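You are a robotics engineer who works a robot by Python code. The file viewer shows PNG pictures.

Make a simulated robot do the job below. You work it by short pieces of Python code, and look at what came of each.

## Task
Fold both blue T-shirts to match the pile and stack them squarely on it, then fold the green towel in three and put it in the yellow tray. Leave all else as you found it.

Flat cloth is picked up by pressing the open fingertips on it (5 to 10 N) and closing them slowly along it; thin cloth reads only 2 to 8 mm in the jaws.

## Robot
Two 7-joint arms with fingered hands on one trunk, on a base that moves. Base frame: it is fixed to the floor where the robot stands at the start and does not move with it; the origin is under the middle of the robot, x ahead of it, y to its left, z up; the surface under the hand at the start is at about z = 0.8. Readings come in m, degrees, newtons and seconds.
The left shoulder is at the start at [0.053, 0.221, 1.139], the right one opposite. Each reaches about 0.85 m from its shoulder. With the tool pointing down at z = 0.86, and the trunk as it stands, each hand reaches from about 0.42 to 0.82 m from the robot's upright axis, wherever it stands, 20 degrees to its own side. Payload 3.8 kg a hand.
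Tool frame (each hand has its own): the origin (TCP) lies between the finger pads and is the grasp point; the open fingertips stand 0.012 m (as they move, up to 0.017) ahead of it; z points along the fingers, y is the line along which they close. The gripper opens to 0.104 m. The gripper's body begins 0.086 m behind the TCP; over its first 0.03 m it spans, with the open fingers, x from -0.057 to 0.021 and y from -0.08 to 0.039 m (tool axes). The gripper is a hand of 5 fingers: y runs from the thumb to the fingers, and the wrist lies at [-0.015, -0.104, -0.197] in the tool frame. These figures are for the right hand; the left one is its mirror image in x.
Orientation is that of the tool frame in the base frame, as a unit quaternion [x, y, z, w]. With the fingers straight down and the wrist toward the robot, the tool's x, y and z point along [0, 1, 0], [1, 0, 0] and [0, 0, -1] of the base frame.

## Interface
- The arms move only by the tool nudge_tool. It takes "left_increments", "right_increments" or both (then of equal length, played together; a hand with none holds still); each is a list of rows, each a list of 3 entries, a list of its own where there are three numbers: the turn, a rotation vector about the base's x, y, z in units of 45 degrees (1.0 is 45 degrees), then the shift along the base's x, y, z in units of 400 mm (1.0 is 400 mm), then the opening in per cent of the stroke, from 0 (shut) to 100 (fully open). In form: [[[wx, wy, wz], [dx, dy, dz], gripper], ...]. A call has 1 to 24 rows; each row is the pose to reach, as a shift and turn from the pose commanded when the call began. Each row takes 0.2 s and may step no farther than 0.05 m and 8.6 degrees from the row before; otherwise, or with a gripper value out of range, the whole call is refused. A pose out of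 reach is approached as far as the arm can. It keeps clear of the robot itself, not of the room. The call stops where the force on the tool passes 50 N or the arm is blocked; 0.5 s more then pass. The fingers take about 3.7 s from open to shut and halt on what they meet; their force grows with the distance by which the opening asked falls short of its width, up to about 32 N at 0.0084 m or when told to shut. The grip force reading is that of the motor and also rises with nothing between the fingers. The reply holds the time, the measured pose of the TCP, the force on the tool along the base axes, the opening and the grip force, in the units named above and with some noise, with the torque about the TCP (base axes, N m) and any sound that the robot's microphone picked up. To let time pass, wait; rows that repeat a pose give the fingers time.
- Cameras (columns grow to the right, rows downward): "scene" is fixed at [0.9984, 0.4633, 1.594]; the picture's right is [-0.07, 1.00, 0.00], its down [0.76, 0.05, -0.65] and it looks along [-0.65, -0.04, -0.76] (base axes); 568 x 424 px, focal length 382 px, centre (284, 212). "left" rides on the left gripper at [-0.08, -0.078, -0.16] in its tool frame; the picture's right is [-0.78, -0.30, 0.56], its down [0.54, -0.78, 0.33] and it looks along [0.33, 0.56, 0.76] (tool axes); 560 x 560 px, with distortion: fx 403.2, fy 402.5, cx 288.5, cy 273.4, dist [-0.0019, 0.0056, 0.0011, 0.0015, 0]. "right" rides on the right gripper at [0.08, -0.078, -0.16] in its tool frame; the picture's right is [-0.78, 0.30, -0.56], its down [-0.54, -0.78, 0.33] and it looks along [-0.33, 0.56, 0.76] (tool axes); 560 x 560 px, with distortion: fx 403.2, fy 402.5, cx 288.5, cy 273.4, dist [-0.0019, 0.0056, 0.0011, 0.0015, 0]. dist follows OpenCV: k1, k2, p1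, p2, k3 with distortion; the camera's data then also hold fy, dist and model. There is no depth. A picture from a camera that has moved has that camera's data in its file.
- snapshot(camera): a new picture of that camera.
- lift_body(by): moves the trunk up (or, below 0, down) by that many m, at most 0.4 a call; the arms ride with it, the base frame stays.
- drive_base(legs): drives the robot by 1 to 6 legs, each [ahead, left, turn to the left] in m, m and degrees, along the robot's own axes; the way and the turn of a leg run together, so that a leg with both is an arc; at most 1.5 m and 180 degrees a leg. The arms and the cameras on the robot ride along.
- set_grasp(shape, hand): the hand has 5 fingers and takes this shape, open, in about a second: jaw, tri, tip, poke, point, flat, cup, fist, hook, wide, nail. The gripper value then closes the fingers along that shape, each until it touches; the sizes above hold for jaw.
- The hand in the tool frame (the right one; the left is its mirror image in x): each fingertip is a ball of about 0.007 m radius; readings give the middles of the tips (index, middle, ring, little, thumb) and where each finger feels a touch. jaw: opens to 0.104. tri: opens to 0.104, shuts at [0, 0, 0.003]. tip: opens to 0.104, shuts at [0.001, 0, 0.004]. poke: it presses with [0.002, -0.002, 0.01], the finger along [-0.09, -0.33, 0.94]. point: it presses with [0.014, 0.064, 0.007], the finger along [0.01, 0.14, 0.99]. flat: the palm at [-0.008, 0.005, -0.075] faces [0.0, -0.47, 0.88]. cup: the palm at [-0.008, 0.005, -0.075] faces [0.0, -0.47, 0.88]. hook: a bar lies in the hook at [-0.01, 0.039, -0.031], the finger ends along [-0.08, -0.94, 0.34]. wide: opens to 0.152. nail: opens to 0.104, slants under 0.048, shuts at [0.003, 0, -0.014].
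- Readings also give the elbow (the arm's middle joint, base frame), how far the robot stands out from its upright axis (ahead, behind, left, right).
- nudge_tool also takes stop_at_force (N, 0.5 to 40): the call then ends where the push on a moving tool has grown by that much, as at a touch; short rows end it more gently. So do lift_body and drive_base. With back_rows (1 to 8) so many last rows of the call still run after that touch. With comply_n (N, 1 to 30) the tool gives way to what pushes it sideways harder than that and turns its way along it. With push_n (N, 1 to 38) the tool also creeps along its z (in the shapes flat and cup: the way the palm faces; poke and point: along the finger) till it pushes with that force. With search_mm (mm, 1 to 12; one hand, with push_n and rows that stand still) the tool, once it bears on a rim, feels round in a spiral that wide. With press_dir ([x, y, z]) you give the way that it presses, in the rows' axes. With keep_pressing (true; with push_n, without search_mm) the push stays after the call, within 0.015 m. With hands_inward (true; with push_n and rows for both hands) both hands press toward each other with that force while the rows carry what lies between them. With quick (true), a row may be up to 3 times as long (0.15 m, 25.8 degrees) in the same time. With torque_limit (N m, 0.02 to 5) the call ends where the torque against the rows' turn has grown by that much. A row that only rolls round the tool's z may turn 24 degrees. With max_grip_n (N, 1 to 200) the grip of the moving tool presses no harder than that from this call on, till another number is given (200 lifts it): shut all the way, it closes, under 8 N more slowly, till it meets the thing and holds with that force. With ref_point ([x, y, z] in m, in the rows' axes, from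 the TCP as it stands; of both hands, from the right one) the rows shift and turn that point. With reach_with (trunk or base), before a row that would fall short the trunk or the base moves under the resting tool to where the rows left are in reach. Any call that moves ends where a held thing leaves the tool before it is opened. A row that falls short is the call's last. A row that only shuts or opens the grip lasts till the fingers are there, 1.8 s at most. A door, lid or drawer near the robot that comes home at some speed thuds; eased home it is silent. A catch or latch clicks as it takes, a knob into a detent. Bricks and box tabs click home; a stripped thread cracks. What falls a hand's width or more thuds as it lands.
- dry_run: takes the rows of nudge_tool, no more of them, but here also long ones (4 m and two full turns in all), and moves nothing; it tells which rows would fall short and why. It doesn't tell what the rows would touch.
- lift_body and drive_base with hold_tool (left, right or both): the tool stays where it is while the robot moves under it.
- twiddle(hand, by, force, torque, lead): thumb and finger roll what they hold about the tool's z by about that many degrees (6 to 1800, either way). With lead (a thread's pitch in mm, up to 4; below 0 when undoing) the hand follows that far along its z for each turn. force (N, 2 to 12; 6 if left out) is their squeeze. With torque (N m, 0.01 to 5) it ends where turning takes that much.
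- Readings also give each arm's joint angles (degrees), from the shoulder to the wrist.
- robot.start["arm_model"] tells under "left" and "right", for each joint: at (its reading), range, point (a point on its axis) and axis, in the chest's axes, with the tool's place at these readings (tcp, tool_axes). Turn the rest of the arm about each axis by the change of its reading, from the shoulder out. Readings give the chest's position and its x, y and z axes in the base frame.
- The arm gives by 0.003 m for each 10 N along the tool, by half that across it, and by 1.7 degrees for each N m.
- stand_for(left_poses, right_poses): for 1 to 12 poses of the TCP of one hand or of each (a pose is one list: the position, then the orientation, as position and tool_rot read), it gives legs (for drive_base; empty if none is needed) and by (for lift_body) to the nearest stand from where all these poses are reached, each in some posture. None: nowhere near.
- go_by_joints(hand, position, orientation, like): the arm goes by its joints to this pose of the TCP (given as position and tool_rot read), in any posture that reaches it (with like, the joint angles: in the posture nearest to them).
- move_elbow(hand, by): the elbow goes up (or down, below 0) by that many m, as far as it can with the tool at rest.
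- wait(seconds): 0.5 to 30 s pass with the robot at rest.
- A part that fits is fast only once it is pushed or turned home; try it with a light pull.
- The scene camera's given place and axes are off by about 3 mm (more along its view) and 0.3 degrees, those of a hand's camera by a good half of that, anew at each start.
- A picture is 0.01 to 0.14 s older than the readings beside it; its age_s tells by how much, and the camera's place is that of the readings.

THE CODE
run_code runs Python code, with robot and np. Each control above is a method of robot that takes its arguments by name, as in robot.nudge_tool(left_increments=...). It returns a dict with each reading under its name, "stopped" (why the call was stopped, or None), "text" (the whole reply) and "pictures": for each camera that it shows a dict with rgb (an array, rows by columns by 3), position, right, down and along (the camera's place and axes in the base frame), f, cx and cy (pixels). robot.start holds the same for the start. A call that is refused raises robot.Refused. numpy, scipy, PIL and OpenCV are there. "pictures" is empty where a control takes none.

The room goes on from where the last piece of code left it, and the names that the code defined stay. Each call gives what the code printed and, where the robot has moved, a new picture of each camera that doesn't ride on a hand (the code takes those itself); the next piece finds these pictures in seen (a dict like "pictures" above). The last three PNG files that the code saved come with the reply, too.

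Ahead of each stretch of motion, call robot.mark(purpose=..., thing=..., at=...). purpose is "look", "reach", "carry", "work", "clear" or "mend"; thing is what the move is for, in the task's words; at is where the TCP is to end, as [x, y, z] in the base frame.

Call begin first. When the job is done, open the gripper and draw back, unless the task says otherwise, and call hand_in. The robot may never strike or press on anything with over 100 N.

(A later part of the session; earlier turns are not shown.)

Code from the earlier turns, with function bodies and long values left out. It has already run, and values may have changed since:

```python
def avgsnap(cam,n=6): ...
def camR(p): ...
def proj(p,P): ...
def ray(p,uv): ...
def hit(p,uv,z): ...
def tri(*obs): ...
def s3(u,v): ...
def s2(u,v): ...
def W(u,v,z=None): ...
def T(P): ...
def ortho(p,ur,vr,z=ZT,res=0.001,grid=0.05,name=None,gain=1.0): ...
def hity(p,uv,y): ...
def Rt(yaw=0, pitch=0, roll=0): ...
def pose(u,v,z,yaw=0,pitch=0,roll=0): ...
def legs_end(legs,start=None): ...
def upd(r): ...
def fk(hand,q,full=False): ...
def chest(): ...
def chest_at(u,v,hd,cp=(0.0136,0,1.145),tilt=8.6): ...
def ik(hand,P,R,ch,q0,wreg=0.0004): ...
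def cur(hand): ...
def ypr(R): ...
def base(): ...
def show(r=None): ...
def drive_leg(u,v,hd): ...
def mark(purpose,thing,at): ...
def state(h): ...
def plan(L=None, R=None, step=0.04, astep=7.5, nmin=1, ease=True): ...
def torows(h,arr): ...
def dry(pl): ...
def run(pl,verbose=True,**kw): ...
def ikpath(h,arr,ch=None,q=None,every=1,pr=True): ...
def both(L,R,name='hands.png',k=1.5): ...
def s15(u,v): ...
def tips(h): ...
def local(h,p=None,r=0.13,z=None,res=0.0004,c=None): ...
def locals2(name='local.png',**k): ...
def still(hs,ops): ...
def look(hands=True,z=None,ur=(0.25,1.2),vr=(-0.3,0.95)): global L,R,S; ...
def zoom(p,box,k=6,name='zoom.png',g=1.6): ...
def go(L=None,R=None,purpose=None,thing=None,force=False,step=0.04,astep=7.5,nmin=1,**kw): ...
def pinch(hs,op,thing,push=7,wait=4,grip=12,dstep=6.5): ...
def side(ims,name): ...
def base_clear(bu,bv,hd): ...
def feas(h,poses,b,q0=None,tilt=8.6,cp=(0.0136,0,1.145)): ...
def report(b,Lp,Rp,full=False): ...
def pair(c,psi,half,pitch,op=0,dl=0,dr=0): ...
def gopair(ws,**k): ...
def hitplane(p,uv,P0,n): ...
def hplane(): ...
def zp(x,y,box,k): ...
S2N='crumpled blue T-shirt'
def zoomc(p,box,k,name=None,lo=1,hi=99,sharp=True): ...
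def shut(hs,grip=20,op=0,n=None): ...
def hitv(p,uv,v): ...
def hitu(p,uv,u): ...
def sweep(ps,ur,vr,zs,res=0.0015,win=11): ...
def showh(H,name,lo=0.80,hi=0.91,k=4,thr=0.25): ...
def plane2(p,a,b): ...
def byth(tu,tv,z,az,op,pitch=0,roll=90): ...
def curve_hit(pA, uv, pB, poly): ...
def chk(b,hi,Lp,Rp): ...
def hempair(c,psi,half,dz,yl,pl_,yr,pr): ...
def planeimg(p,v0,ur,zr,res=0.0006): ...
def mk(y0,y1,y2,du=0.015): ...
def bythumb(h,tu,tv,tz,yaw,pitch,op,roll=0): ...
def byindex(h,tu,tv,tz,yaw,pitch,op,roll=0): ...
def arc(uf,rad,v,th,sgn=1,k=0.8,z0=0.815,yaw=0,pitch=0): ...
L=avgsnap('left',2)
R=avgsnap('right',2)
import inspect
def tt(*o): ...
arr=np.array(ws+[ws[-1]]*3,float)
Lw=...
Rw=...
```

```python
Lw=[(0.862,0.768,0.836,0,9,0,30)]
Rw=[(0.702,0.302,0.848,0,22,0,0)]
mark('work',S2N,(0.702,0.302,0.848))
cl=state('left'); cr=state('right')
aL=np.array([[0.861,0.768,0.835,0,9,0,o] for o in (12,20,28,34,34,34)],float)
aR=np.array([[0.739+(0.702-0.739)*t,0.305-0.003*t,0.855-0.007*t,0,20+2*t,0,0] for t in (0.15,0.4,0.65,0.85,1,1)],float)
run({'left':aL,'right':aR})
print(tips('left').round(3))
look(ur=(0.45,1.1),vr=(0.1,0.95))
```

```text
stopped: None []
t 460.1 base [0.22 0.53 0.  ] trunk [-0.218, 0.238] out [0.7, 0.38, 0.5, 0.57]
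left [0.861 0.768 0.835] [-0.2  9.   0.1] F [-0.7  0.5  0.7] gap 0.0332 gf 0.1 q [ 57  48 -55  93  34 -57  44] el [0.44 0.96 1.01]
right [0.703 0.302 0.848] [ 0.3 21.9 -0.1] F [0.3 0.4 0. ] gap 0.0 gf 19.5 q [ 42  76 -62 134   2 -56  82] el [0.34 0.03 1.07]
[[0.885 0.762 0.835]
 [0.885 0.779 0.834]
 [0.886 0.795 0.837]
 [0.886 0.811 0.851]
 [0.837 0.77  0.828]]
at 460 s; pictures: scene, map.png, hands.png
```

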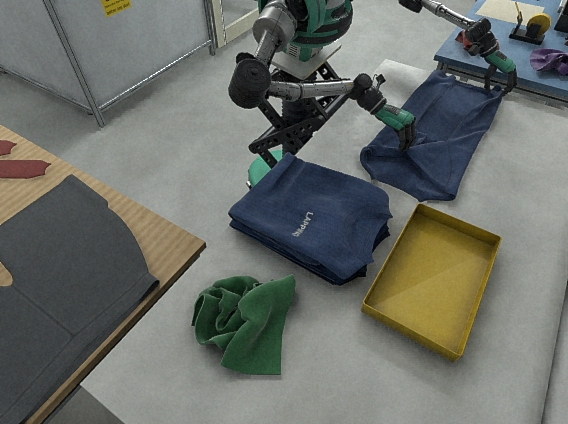

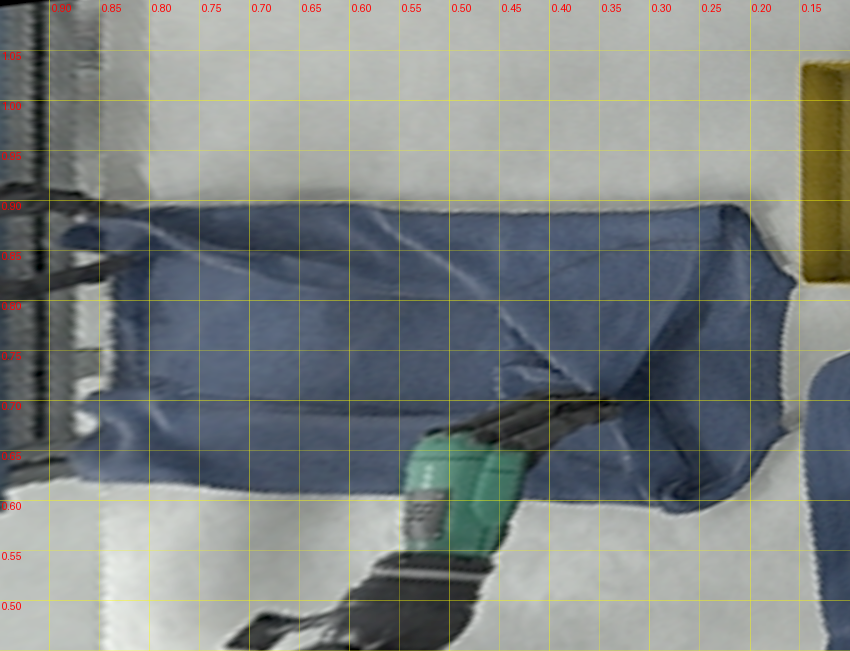

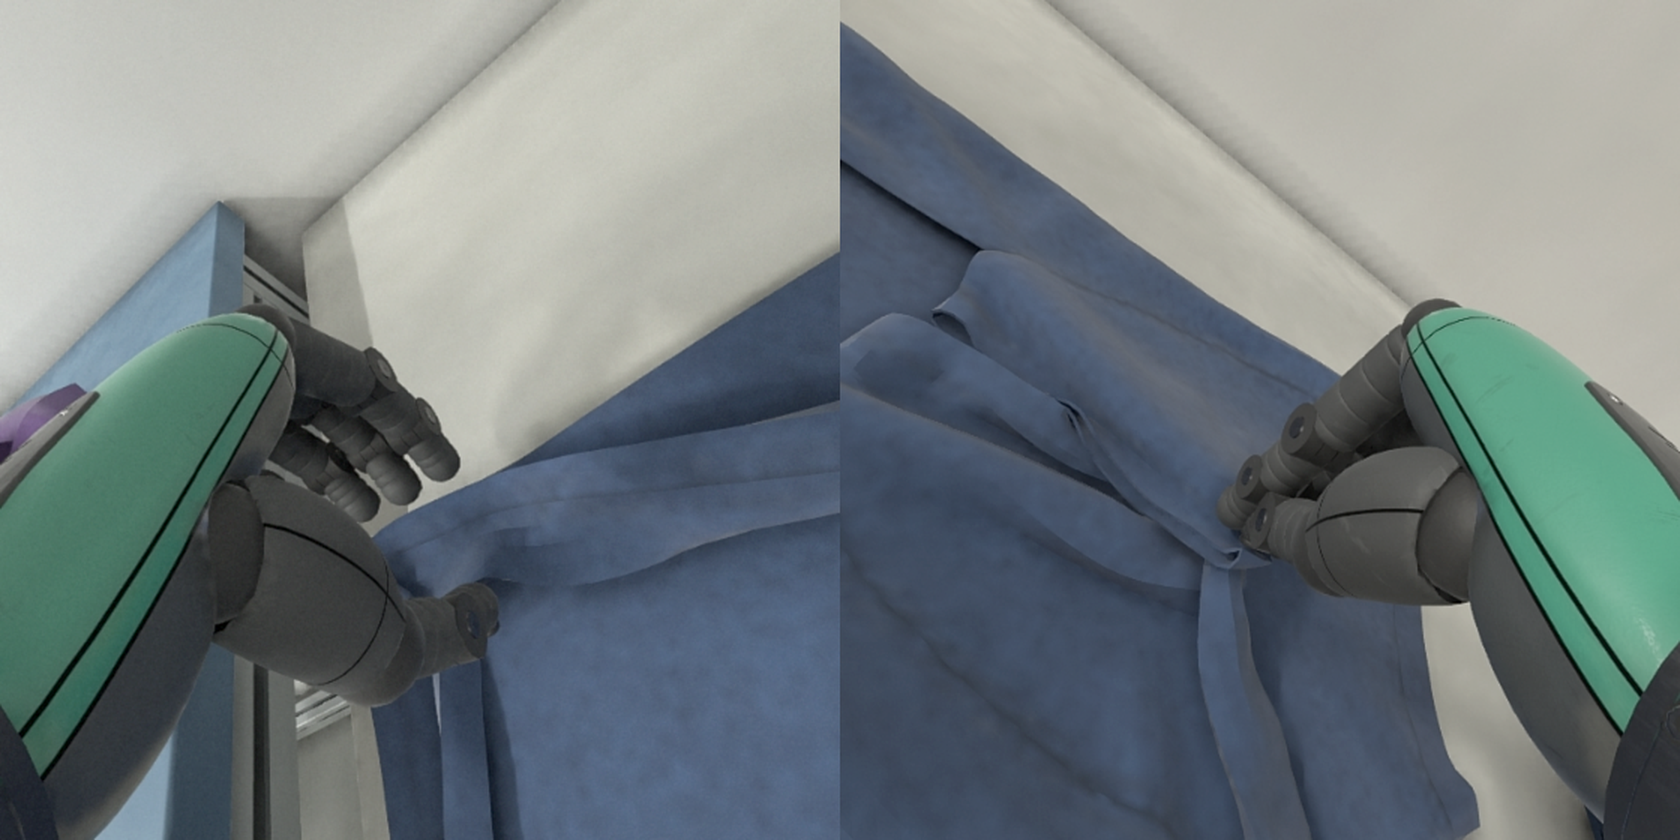

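```python
S=avgsnap('scene',8)
zoomc(S,(455,70,525,140),12,'z1.png')
zoomc(L,(240,240,560,460),3,'z2.png')
for uv in [(267,341),(333,315),(400,298),(467,288),(559,267),(400,388),(467,362),(559,342)]:
    print(uv,[T(hit(L,uv,z)).round(3) for z in (0.81,0.82,0.83,0.84)])
    print('    ',[np.round(proj(S,hit(L,uv,z)),1) for z in (0.81,0.82,0.83,0.84)])
```

```text
(267, 341) [array([0.894, 0.801, 0.81 ]), array([0.886, 0.795, 0.82 ]), array([0.879, 0.788, 0.83 ]), array([0.871, 0.781, 0.84 ])]
     [array([502.5,  97.2]), array([501.1,  94.9]), array([499.5,  92.7]), array([498. ,  90.4])]
(333, 315) [array([0.885, 0.756, 0.81 ]), array([0.878, 0.752, 0.82 ]), array([0.87 , 0.748, 0.83 ]), array([0.863, 0.744, 0.84 ])]
     [array([496.9, 102.5]), array([495.7,  99.9]), array([494.4,  97.3]), array([493.2,  94.7])]
(400, 298) [array([0.872, 0.719, 0.81 ]), array([0.866, 0.717, 0.82 ]), array([0.859, 0.715, 0.83 ]), array([0.853, 0.714, 0.84 ])]
     [array([490.7, 106.3]), array([489.8, 103.5]), array([488.9, 100.7]), array([488. ,  97.9])]
(467, 288) [array([0.859, 0.69 , 0.81 ]), array([0.853, 0.69 , 0.82 ]), array([0.847, 0.69 , 0.83 ]), array([0.841, 0.69 , 0.84 ])]
     [array([484.7, 109.1]), array([484.1, 106.1]), array([483.6, 103.1]), array([483. , 100.1])]
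(559, 267) [array([0.847, 0.657, 0.81 ]), array([0.842, 0.659, 0.82 ]), array([0.837, 0.661, 0.83 ]), array([0.831, 0.663, 0.84 ])]
     [array([478.7, 112.7]), array([478.4, 109.5]), array([478.2, 106.3]), array([477.9, 103.1])]
(400, 388) [array([0.832, 0.737, 0.81 ]), array([0.828, 0.734, 0.82 ]), array([0.823, 0.732, 0.83 ]), array([0.819, 0.729, 0.84 ])]
     [array([480.4, 100.3]), array([480.1,  97.9]), array([479.7,  95.4]), array([479.4,  92.9])]
(467, 362) [array([0.829, 0.707, 0.81 ]), array([0.825, 0.706, 0.82 ]), array([0.821, 0.705, 0.83 ]), array([0.817, 0.704, 0.84 ])]
     [array([477.3, 104.2]), array([477.1, 101.5]), array([476.9,  98.8]), array([476.8,  96.1])]
(559, 342) [array([0.82 , 0.674, 0.81 ]), array([0.817, 0.675, 0.82 ]), array([0.813, 0.676, 0.83 ]), array([0.81 , 0.677, 0.84 ])]
     [array([472.3, 107.8]), array([472.4, 105. ]), array([472.5, 102. ]), array([472.6,  99.1])]
at 460 s; pictures: z1.png, z2.png
```

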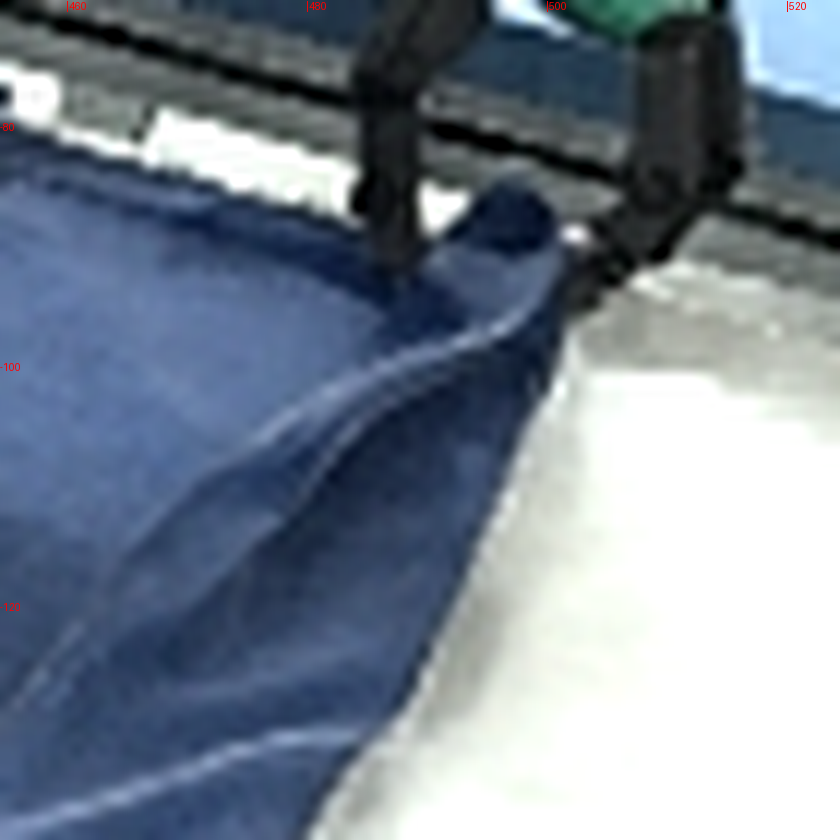

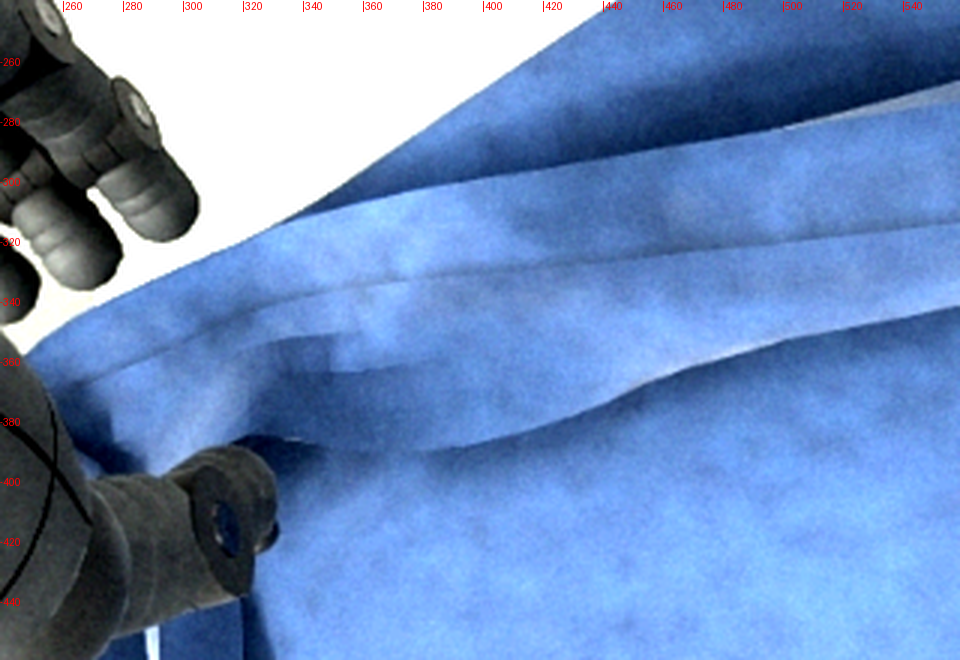

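```python
Lw=[byindex('left',0.892,0.758,0.835,0,-3,42),byindex('left',0.895,0.755,0.829,0,-14,52),byindex('left',0.875,0.755,0.824,0,-15,52),byindex('left',0.845,0.755,0.822,0,-15,52),byindex('left',0.812,0.755,0.820,0,-15,52)]
aL=plan(L=Lw,step=0.012,astep=6)['left']
n=len(aL); print(n)
aR=np.array([[0.703,0.302,0.848+min(i,4)*0.001,0,22,0,min(30,10*(i+1))] for i in range(n)],float)
mark('work',S2N,tuple(Lw[-1][:3]))
run({'left':np.array(aL),'right':aR})
print(tips('left').round(3))
look(ur=(0.45,1.1),vr=(0.1,0.95))
```

```text
12
stopped: None []
t 463.0 base [0.22 0.53 0.  ] trunk [-0.218, 0.238] out [0.64, 0.38, 0.5, 0.57]
left [0.781 0.761 0.833] [  0.1 -14.6  -0.1] F [-0.5  0.3  0.8] gap 0.053 gf 0.1 q [ 62  48 -56  95  53 -79  38] el [0.45 0.95 1.02]
right [0.703 0.302 0.852] [ 0.1 22.3  0. ] F [-0.1  0.3  0. ] gap 0.0308 gf 0.1 q [ 42  77 -62 134   2 -56  82] el [0.34 0.03 1.07]
[[0.813 0.755 0.82 ]
 [0.813 0.772 0.82 ]
 [0.814 0.788 0.823]
 [0.818 0.804 0.835]
 [0.746 0.761 0.839]]
at 463 s; pictures: scene, map.png, hands.png
```

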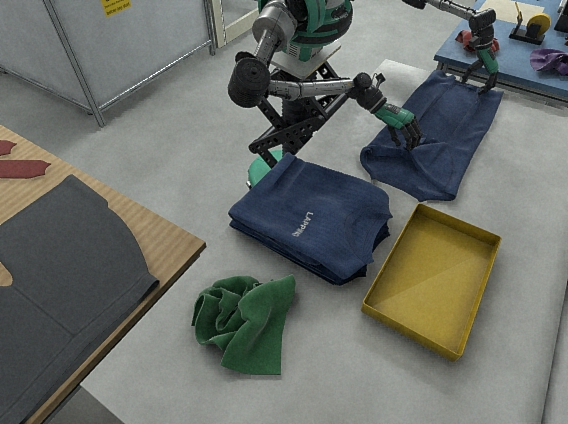

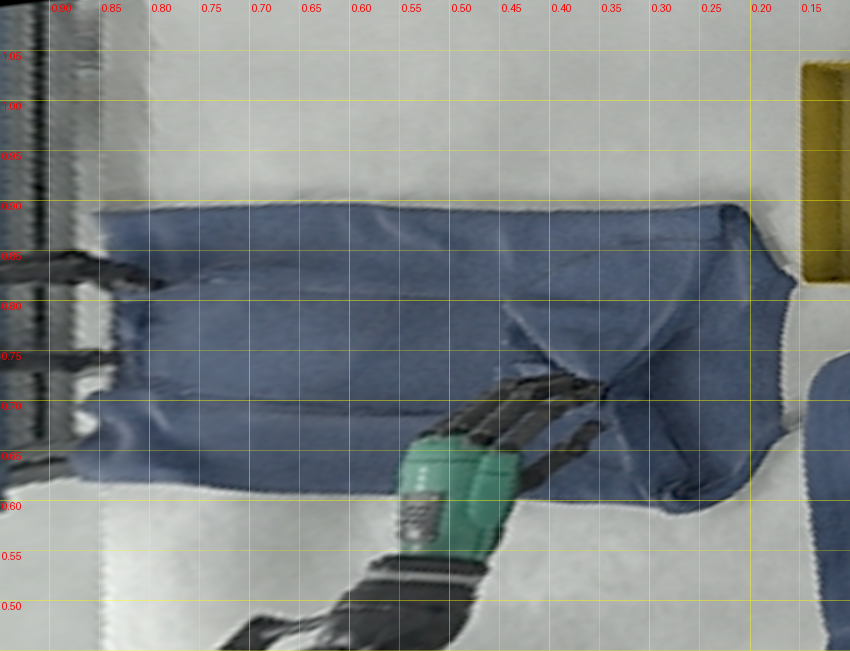

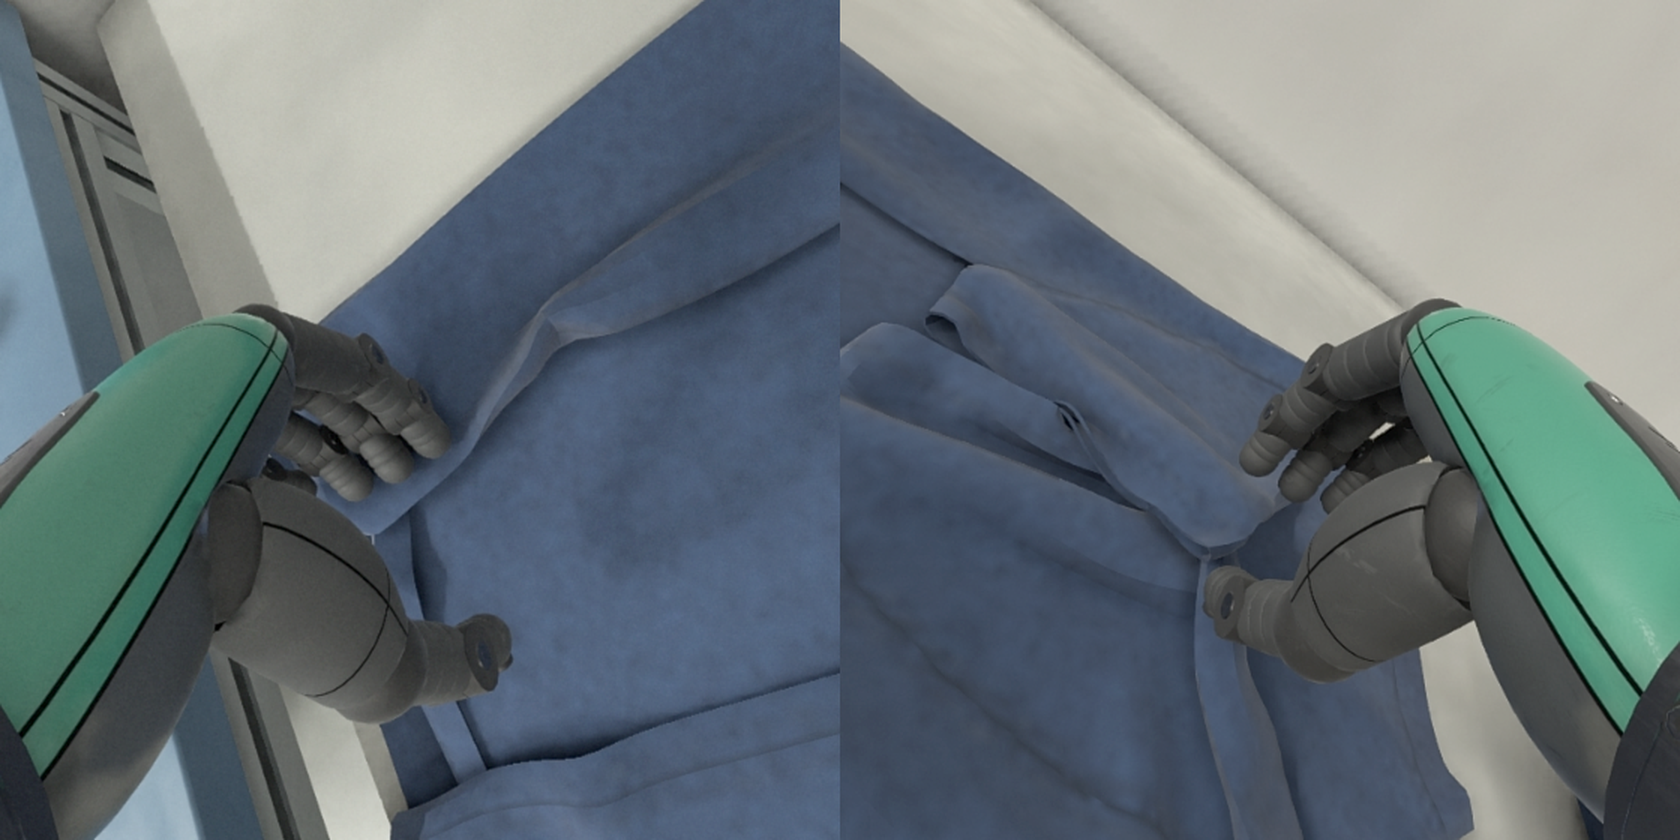

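```python
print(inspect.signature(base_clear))
for b in [(0.22,0.53,0),(0.22,0.55,30),(0.2,0.55,40),(0.22,0.5,45),(0.2,0.6,40),(0.17,0.69,0),(0.25,0.5,50),(0.25,0.3,45),(0.22,0.2,40),(0.25,0.45,55)]:
    print(b,base_clear(*b))
try:
    print(chk((0.22,0.53,30),0,[(0.648,0.80,0.812,74,0,0)],[(0.858,0.80,0.812,90,0,0)]))
except Exception as e: print('chk',e)
try:
    print(feas('right',[(0.858,0.80,0.812,90,0,0)],(0.22,0.53,30)))
except Exception as e: print('feas',e)
print(chest())
import dis
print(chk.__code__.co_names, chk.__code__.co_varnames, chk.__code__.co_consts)
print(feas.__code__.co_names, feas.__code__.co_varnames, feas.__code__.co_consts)
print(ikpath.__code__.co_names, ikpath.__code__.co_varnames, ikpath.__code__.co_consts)
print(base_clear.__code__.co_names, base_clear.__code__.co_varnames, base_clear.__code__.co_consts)
```

```text
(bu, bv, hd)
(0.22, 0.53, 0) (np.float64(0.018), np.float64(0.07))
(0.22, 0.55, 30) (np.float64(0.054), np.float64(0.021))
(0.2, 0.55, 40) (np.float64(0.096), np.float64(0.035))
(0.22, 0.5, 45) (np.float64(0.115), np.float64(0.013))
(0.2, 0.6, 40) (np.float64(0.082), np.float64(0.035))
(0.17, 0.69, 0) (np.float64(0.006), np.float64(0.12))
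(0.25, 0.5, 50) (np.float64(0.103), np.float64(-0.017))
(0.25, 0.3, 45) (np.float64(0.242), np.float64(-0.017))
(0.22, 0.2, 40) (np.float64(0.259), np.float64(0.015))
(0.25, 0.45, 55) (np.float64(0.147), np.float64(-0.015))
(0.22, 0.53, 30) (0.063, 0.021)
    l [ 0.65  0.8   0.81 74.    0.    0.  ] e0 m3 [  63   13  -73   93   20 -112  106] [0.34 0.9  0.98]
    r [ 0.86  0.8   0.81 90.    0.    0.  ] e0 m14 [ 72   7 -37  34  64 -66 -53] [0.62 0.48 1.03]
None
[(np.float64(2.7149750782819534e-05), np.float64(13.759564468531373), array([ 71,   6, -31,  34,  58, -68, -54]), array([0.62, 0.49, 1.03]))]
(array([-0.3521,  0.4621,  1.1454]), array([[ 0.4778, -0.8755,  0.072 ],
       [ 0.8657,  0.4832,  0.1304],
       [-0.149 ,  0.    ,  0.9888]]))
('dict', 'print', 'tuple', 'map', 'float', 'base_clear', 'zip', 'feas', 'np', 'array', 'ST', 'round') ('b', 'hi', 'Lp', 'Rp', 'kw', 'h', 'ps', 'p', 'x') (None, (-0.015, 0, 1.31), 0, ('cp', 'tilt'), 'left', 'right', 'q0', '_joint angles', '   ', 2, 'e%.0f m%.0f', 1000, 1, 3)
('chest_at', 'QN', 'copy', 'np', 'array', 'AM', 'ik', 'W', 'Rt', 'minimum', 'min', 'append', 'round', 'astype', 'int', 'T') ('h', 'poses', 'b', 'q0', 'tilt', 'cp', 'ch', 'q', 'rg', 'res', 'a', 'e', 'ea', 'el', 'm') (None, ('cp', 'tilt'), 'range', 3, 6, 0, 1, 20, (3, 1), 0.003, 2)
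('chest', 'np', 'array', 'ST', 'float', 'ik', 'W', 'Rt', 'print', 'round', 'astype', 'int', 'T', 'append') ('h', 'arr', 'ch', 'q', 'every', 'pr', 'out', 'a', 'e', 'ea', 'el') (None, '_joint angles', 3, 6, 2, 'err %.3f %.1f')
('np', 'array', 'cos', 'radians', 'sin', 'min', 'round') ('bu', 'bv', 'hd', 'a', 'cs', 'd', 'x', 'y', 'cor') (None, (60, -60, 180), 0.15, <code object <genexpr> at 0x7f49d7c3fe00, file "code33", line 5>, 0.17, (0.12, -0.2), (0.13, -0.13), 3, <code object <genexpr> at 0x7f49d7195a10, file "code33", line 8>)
at 463 s; pictures: none, as the robot has not moved
```

```python
for hd,bv in ((25,0.57),(35,0.57)):
  for yl,yr in ((-45,45),(-65,65),(-85,85),(60,70)):
    print('==',hd,yl,yr)
    chk((0.22,bv,hd),0,[(0.65,0.80,0.81,yl,0,0),(0.65,0.70,0.99,yl,0,0)],[(0.852,0.80,0.81,yr,0,0),(0.852,0.70,0.99,yr,10,0)])
    chk((0.22,bv-0.34,hd),0,[(0.65,0.265,0.85,yl,0,0)],[(0.852,0.265,0.85,yr,20,0)])
```

```text
== 25 -45 45
(0.22, 0.57, 25) (0.034, 0.026)
    l [  0.65   0.8    0.81 -45.     0.     0.  ] e0 m43 [ 56  37 -60 101  70 -62 -19] [0.29 1.02 0.98]
    l [  0.65   0.7    0.99 -45.     0.     0.  ] e0 m35 [ 75  24 -57 108  72 -80   4] [0.37 0.99 1.04]
    r [ 0.85  0.8   0.81 45.    0.    0.  ] e0 m43 [ 69  20 -63  66  45 -58  23] [0.62 0.43 1.01]
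    r [ 0.85  0.7   0.99 45.   10.    0.  ] e0 m46 [ 72  44 -51  98  54 -68  24] [0.63 0.31 1.05]
(0.22, 0.22999999999999993, 25) (0.254, 0.026)
    l [  0.65   0.26   0.85 -45.     0.     0.  ] e0 m37 [ 65  14 -72 103  53 -67  10] [0.38 0.6  0.99]
    r [ 0.85  0.26  0.85 45.   20.    0.  ] e0 m37 [ 61  68 -69 107  40 -28  40] [ 0.57 -0.14  1.06]
== 25 -65 65
(0.22, 0.57, 25) (0.034, 0.026)
    l [  0.65   0.8    0.81 -65.     0.     0.  ] e0 m43 [ 56  31 -55  91  80 -72 -46] [0.31 1.   0.97]
    l [  0.65   0.7    0.99 -65.     0.     0.  ] e0 m30 [ 74  19 -53  99  82 -85 -21] [0.38 0.97 1.04]
    r [ 0.85  0.8   0.81 65.    0.    0.  ] e0 m39 [ 67  18 -55  59  59 -57 -11] [0.62 0.44 1.01]
    r [ 0.85  0.7   0.99 65.   10.    0.  ] e0 m47 [ 68  40 -42  90  69 -68  -6] [0.63 0.32 1.04]
(0.22, 0.22999999999999993, 25) (0.254, 0.026)
    l [  0.65   0.26   0.85 -65.     0.     0.  ] e0 m35 [ 64  12 -68  95  68 -69 -18] [0.38 0.59 0.98]
    r [ 0.85  0.26  0.85 65.   20.    0.  ] e0 m48 [ 38  57 -34  96  85 -39 -28] [ 0.56 -0.12  1.  ]
== 25 -85 85
(0.22, 0.57, 25) (0.034, 0.026)
    l [  0.65   0.8    0.81 -85.     0.     0.  ] e0 m30 [ 58  24 -52  81  85 -85 -68] [0.34 0.97 0.97]
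    l [  0.65   0.7    0.99 -85.     0.     0.  ] e0 m21 [ 74  13 -50  89  89 -94 -42] [0.4  0.95 1.04]
    r [ 0.85  0.8   0.81 85.    0.    0.  ] e0 m25 [ 72  13 -54  45  76 -61 -43] [0.62 0.47 1.02]
    r [ 0.85  0.7   0.99 85.   10.    0.  ] e0 m41 [ 72  37 -42  77  86 -74 -34] [0.64 0.34 1.05]
(0.22, 0.22999999999999993, 25) (0.254, 0.026)
    l [  0.65   0.26   0.85 -85.     0.     0.  ] e0 m29 [ 63   6 -64  85  77 -78 -44] [0.4  0.56 0.98]
    r [ 0.85  0.26  0.85 85.   20.    0.  ] e0 m58 [ 81  61 -89  80 -39  41 106] [ 0.61 -0.1   1.09]
== 25 60 70
(0.22, 0.57, 25) (0.034, 0.026)
    l [ 0.65  0.8   0.81 60.    0.    0.  ] e0 m5 [  57   17  -69  102   14 -110   97] [0.35 0.94 0.96]
    l [ 0.65  0.7   0.99 60.    0.    0.  ] e0 m3 [ 107    5  -90   99   68 -112  123] [0.44 0.91 1.18]
    r [ 0.85  0.8   0.81 70.    0.    0.  ] e0 m36 [ 67  16 -52  56  61 -58 -19] [0.62 0.45 1.  ]
    r [ 0.85  0.7   0.99 70.   10.    0.  ] e0 m44 [ 67  38 -38  87  72 -71 -14] [0.63 0.33 1.03]
(0.22, 0.22999999999999993, 25) (0.254, 0.026)
    l [ 0.65  0.26  0.85 60.    0.    0.  ] e0 m3 [  84  -12  -94   84   47 -112  127] [0.46 0.48 1.07]
    r [ 0.85  0.26  0.85 70.   20.    0.  ] e0 m51 [ 43  59 -40  93  96 -39 -38] [ 0.57 -0.12  1.01]
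== 35 -45 45
(0.22, 0.57, 35) (0.058, 0.017)
    l [  0.65   0.8    0.81 -45.     0.     0.  ] e0 m45 [ 60  22 -63  90  70 -65 -26] [0.27 0.98 0.98]
    l [  0.65   0.7    0.99 -45.     0.     0.  ] e0 m33 [ 77  10 -60  98  72 -80  -3] [0.35 0.96 1.05]
    r [ 0.85  0.8   0.81 45.    0.    0.  ] e0 m57 [ 65  37 -61  80  45 -58  31] [0.66 0.41 1.01]
    r [ 0.85  0.7   0.99 45.   10.    0.  ] e0 m36 [ 69  63 -50 108  58 -65  31] [0.65 0.3  1.08]
(0.22, 0.22999999999999993, 35) (0.277, 0.017)
    l [  0.65   0.26   0.85 -45.     0.     0.  ] e0 m25 [ 66   2 -75  94  55 -66   3] [0.35 0.57 0.99]
    r [ 0.85  0.26  0.85 45.   20.    0.  ] e0 m29 [ 48  85 -62 115  29 -24  56] [ 0.59 -0.13  1.11]
== 35 -65 65
(0.22, 0.57, 35) (0.058, 0.017)
    l [  0.65   0.8    0.81 -65.     0.     0.  ] e0 m39 [ 60  16 -58  80  79 -75 -52] [0.3  0.96 0.97]
    l [  0.65   0.7    0.99 -65.     0.     0.  ] e0 m28 [ 76   5 -55  89  81 -86 -27] [0.36 0.94 1.04]
    r [ 0.85  0.8   0.81 65.    0.    0.  ] e0 m54 [ 63  36 -55  74  61 -56  -2] [0.65 0.42 1.01]
    r [ 0.85  0.7   0.99 65.   10.    0.  ] e0 m44 [ 64  61 -42 100  77 -62   0] [0.65 0.3  1.07]
(0.22, 0.22999999999999993, 35) (0.277, 0.017)
    l [  0.65   0.26   0.85 -65.     0.     0.  ] e0 m22 [ 65  -1 -71  85  69 -70 -25] [0.36 0.56 0.99]
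    r [ 0.85  0.26  0.85 65.   20.    0.  ] e0 m40 [ 22  80 -30 104 101 -22 -29] [ 0.59 -0.13  1.08]
== 35 -85 85
(0.22, 0.57, 35) (0.058, 0.017)
    l [  0.65   0.8    0.81 -85.     0.     0.  ] e0 m27 [ 63   8 -56  67  82 -88 -74] [0.33 0.94 0.98]
    l [  0.65   0.7    0.99 -85.     0.     0.  ] e0 m19 [ 76  -1 -52  77  87 -96 -49] [0.38 0.92 1.05]
    r [ 0.85  0.8   0.81 85.    0.    0.  ] e0 m44 [ 65  32 -51  64  76 -61 -34] [0.65 0.44 1.01]
    r [ 0.85  0.7   0.99 85.   10.    0.  ] e0 m45 [ 64  55 -37  88  92 -70 -30] [0.66 0.32 1.06]
(0.22, 0.22999999999999993, 35) (0.277, 0.017)
    l [  0.65   0.26   0.85 -85.     0.     0.  ] e0 m16 [ 64  -7 -65  74  77 -80 -51] [0.37 0.53 0.99]
    r [ 0.85  0.26  0.85 85.   20.    0.  ] e0 m55 [ 64  78 -72  89 -39  39 105] [ 0.61 -0.11  1.1 ]
== 35 60 70
(0.22, 0.57, 35) (0.058, 0.017)
    l [ 0.65  0.8   0.81 60.    0.    0.  ] e0 m9 [  60    6  -73   93   14 -106   93] [0.33 0.92 0.96]
    l [ 0.65  0.7   0.99 60.    0.    0.  ] e0 m3 [ 103   -7  -86   90   61 -112  115] [0.41 0.89 1.16]
    r [ 0.85  0.8   0.81 70.    0.    0.  ] e0 m52 [ 62  35 -53  72  64 -57 -10] [0.65 0.42 1.  ]
    r [ 0.85  0.7   0.99 70.   10.    0.  ] e0 m47 [ 62  59 -39  97  80 -64  -8] [0.65 0.31 1.06]
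(0.22, 0.22999999999999993, 35) (0.277, 0.017)
    l [ 0.65  0.26  0.85 60.    0.    0.  ] e12 m3 [  76  -20  -90   80   35 -111  116] [0.41 0.48 1.04]
    r [ 0.85  0.26  0.85 70.   20.    0.  ] e0 m43 [ 61  83 -72 101 -54  21 129] [ 0.6  -0.12  1.11]
at 463 s; pictures: none, as the robot has not moved
```

```python
print([base_clear(0.22-0.004*t,0.53+0.035*t,26*t) for t in (0,0.25,0.5,0.75,1)])
Lw=[(0.772,0.761,0.862,-3,-13,0,50),(0.71,0.775,0.905,-35,-5,0,45),(0.648,0.79,0.905,-70,0,0,42)]
Rw=[(0.70,0.302,0.885,2,20,0,34),(0.78,0.36,0.925,22,10,0,40),(0.872,0.425,0.925,44,0,0,42)]
go(L=Lw,R=Rw,purpose='reach',thing=S2N)
S=avgsnap('scene',6)
ortho(S,(0.5,1.0),(0.1,0.92),z=0.81,name='map.png')
```

```text
[(np.float64(0.018), np.float64(0.07)), (np.float64(0.018), np.float64(0.057)), (np.float64(0.022), np.float64(0.046)), (np.float64(0.03), np.float64(0.036)), (np.float64(0.042), np.float64(0.029))]
stopped: None []
t 465.8 base [0.22 0.53 0.  ] trunk [-0.218, 0.238] out [0.72, 0.38, 0.58, 0.43]
left [0.648 0.79  0.906] [-70.2  -0.3   0.1] F [-0.4  0.1  0.6] gap 0.0447 gf 0.1 q [ 50  82 -44 116 108 -62 -45] el [0.33 1.04 1.11]
right [0.872 0.425 0.925] [44.  -0.1  0.2] F [-0.1 -0.   0. ] gap 0.0427 gf 0.0 q [ 80  32 -61  73  75 -65 -10] el [0.53 0.18 1.07]
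at 466 s; pictures: scene, map.png
```

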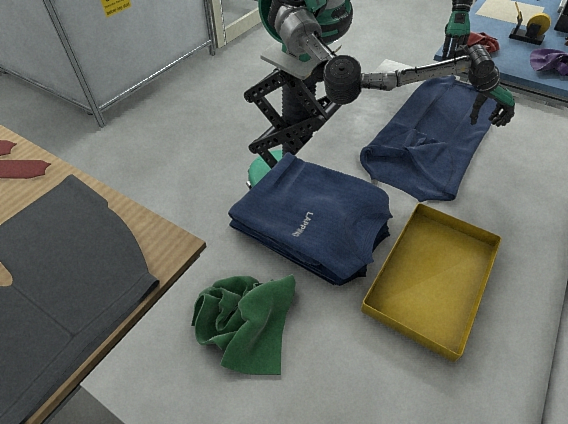

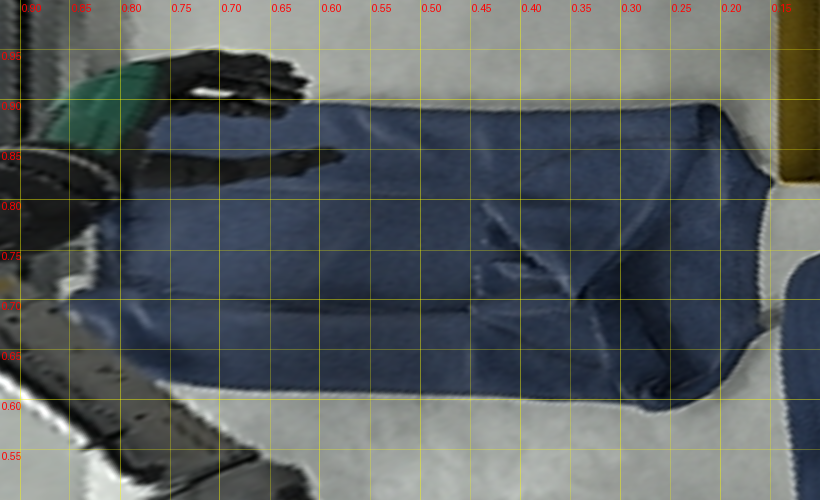

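```python
R0=avgsnap('right',2)
mark('reach',S2N,(0.855,0.755,0.925))
r=robot.drive_base(legs=[drive_leg(0.216,0.565,26)],hold_tool='left'); upd(r); show(r)
look(ur=(0.5,1.0),vr=(0.1,0.92))
from PIL import Image
Image.fromarray(np.asarray(R0['rgb']).astype(np.uint8)).resize((840,840)).save('r0.png')
```

```text
stopped: None []
t 469.9 base [ 0.217  0.567 25.   ] trunk [-0.218, 0.239] out [0.72, 0.36, 0.43, 0.43]
left [0.651 0.786 0.905] [-70.4  -0.4  -0.3] F [-0.6  0.1  0.4] gap 0.0447 gf 0.0 q [ 70  31 -59  92  91 -78 -43] el [0.33 1.01 1.03]
right [0.851 0.749 0.925] [69.2 -0.1  0.1] F [-0.1  0.2  0.1] gap 0.0427 gf 0.0 q [ 79  32 -61  73  75 -65 -10] el [0.64 0.38 1.07]
at 470 s; pictures: scene, map.png, hands.png, r0.png
```

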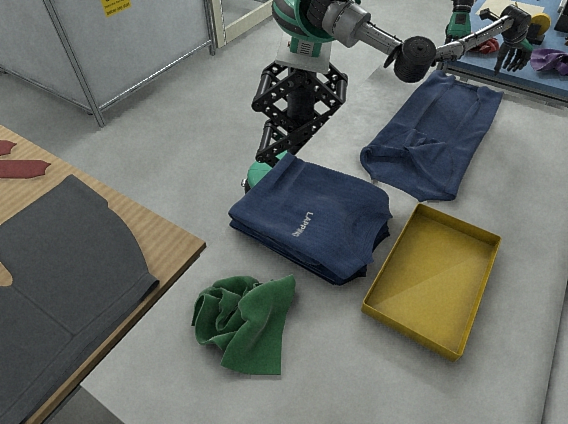

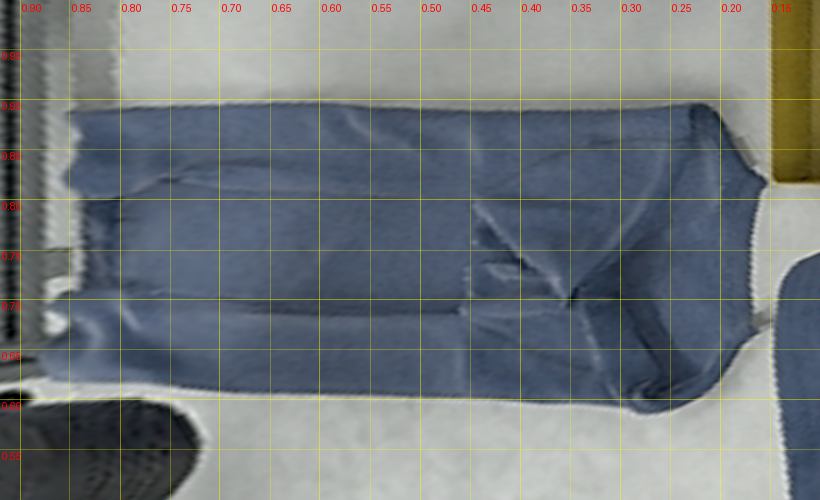

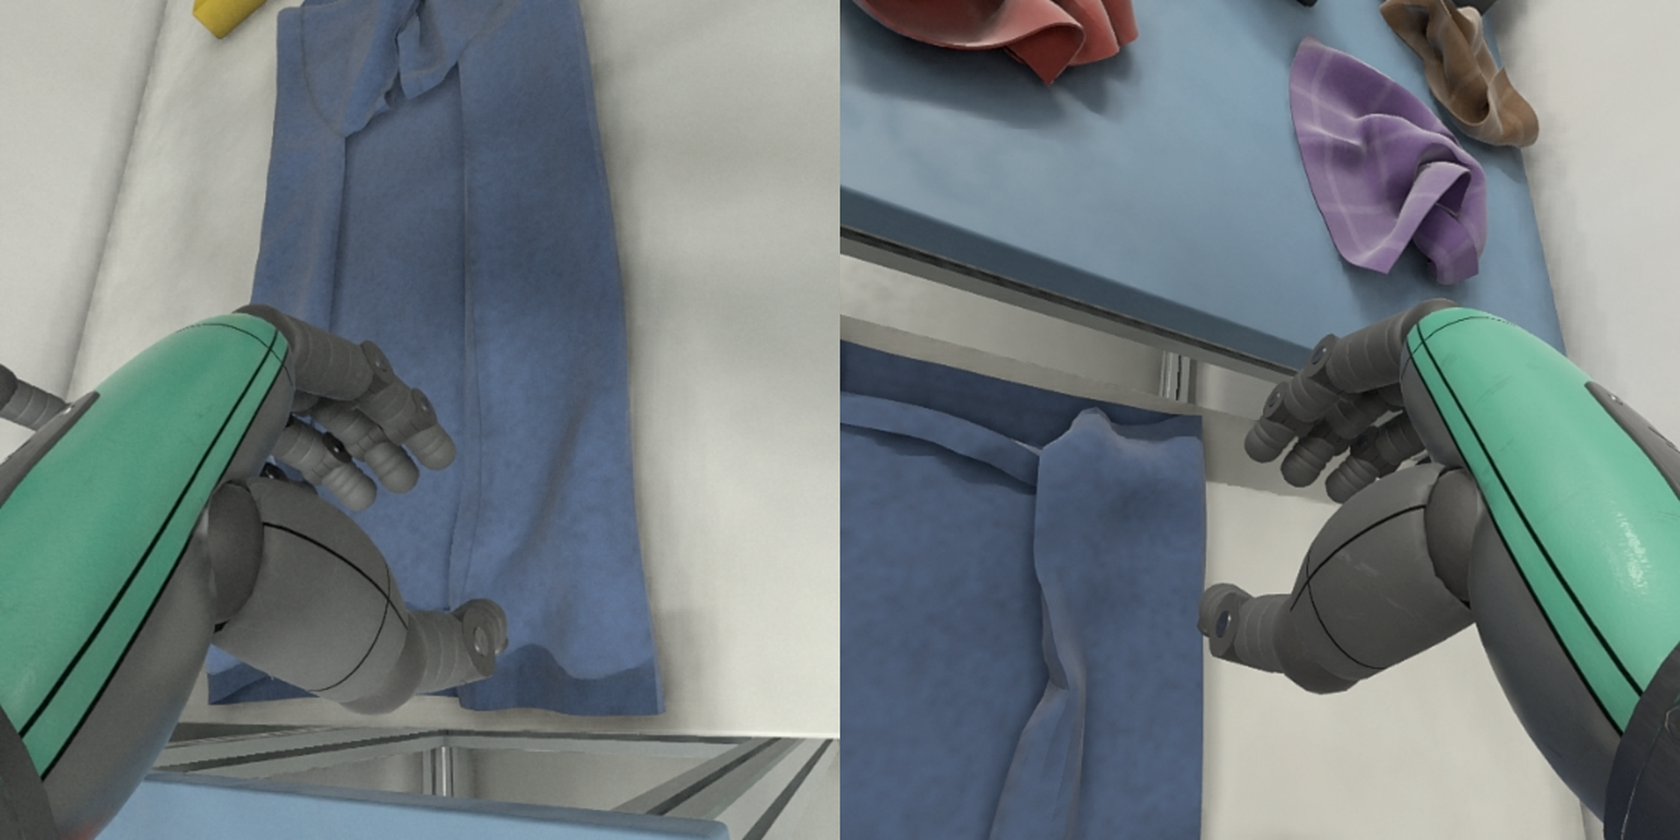

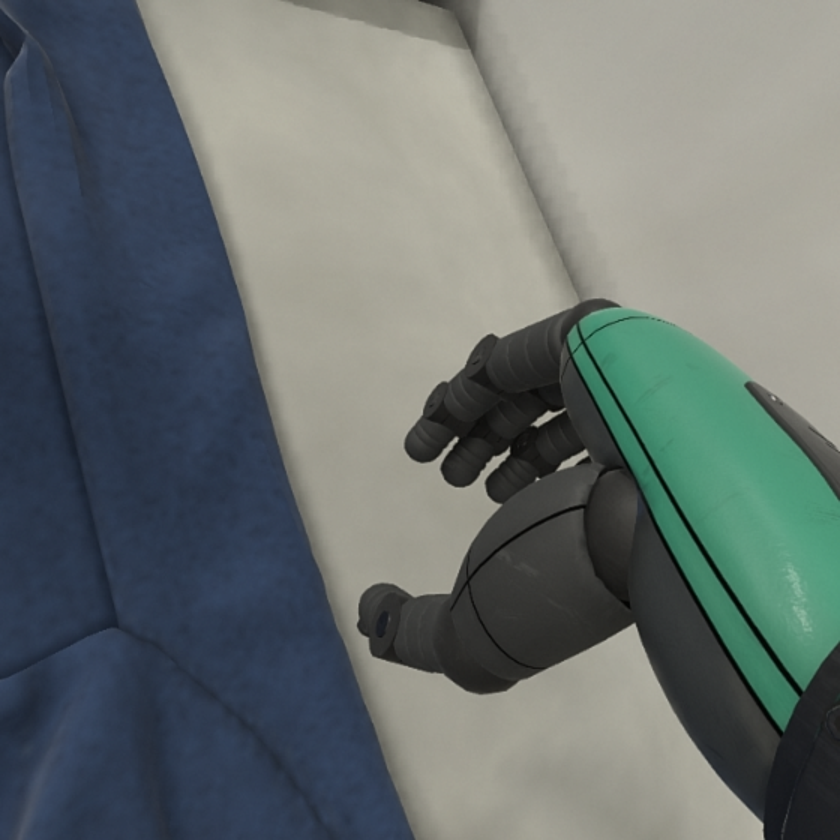

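```python
ortho(L,(0.55,0.95),(0.6,0.9),z=0.805,res=0.0005,name='ol.png',gain=1.2)
ortho(R,(0.55,0.95),(0.6,0.9),z=0.805,res=0.0005,name='or.png',gain=1.2)
side(['ol.png','or.png'],'o2.png') if False else None
```

```text
at 470 s; pictures: ol.png, or.png
```

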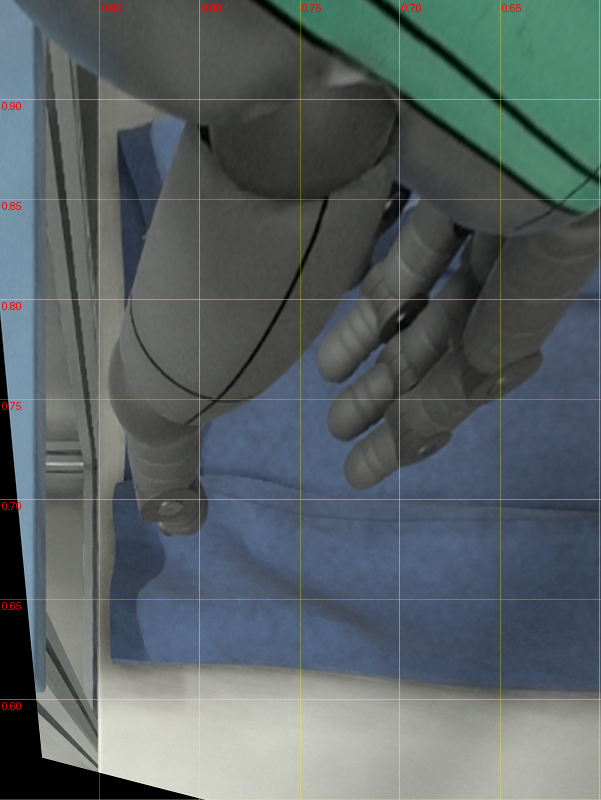

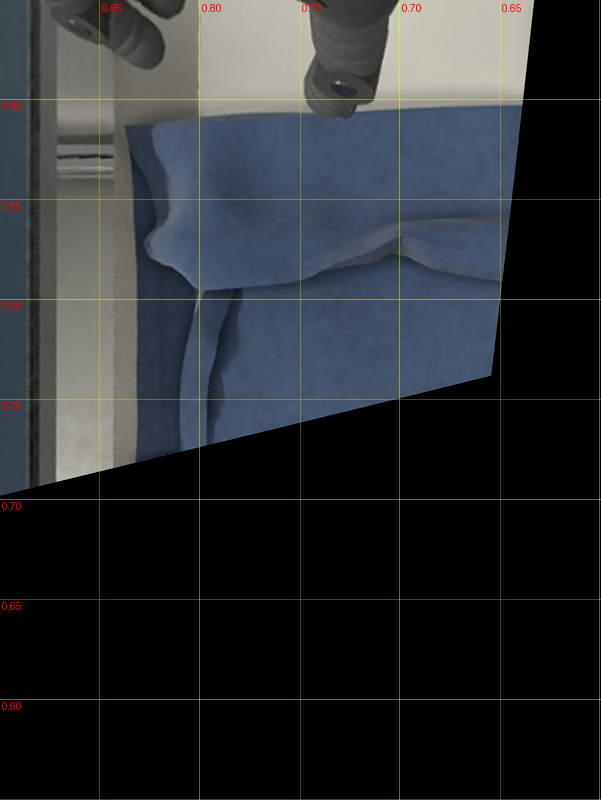

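```python
Lw=[(0.652,0.801,0.85,-70,0,0,40),(0.652,0.802,0.817,-70,0,0,40)]
Rw=[(0.848,0.79,0.855,70,0,0,40),(0.847,0.795,0.817,70,0,0,40)]
go(L=Lw,R=Rw,purpose='reach',thing=S2N,step=0.03)
pinch(['left','right'],40,S2N,push=7,wait=4,grip=20)
look(ur=(0.5,1.0),vr=(0.1,0.92))
```

```text
stopped: None []
t 471.4 base [ 0.217  0.567 24.9  ] trunk [-0.218, 0.239] out [0.74, 0.36, 0.43, 0.38]
left [0.651 0.801 0.816] [-70.    0.2  -0.3] F [-0.6  0.1  0.8] gap 0.0418 gf 0.0 q [ 62  31 -61  87  88 -72 -52] el [0.32 1.   1.  ]
right [0.847 0.794 0.817] [70.  -0.  -0.1] F [-0.   0.2  0. ] gap 0.0422 gf 0.1 q [ 72  21 -64  59  70 -54 -15] el [0.63 0.43 1.03]
stopped: None [('left_mean force', [0.69, -0.43, 5.54]), ('right_mean force', [-0.28, -0.38, 5.05])]
t 475.1 base [ 0.217  0.567 24.9  ] trunk [-0.218, 0.239] out [0.73, 0.36, 0.43, 0.38]
left [0.652 0.8   0.811] [-69.9   0.3   0.2] F [ 0.6 -0.7  7.4] gap 0.0081 gf 20.1 q [ 62  31 -61  87  87 -71 -53] el [0.32 1.   0.99]
right [0.846 0.795 0.808] [70.   0.5 -0.1] F [-1.2 -0.2  7.1] gap 0.0123 gf 19.8 q [ 72  21 -64  58  70 -53 -16] el [0.63 0.43 1.02]
at 475 s; pictures: scene, map.png, hands.png
```

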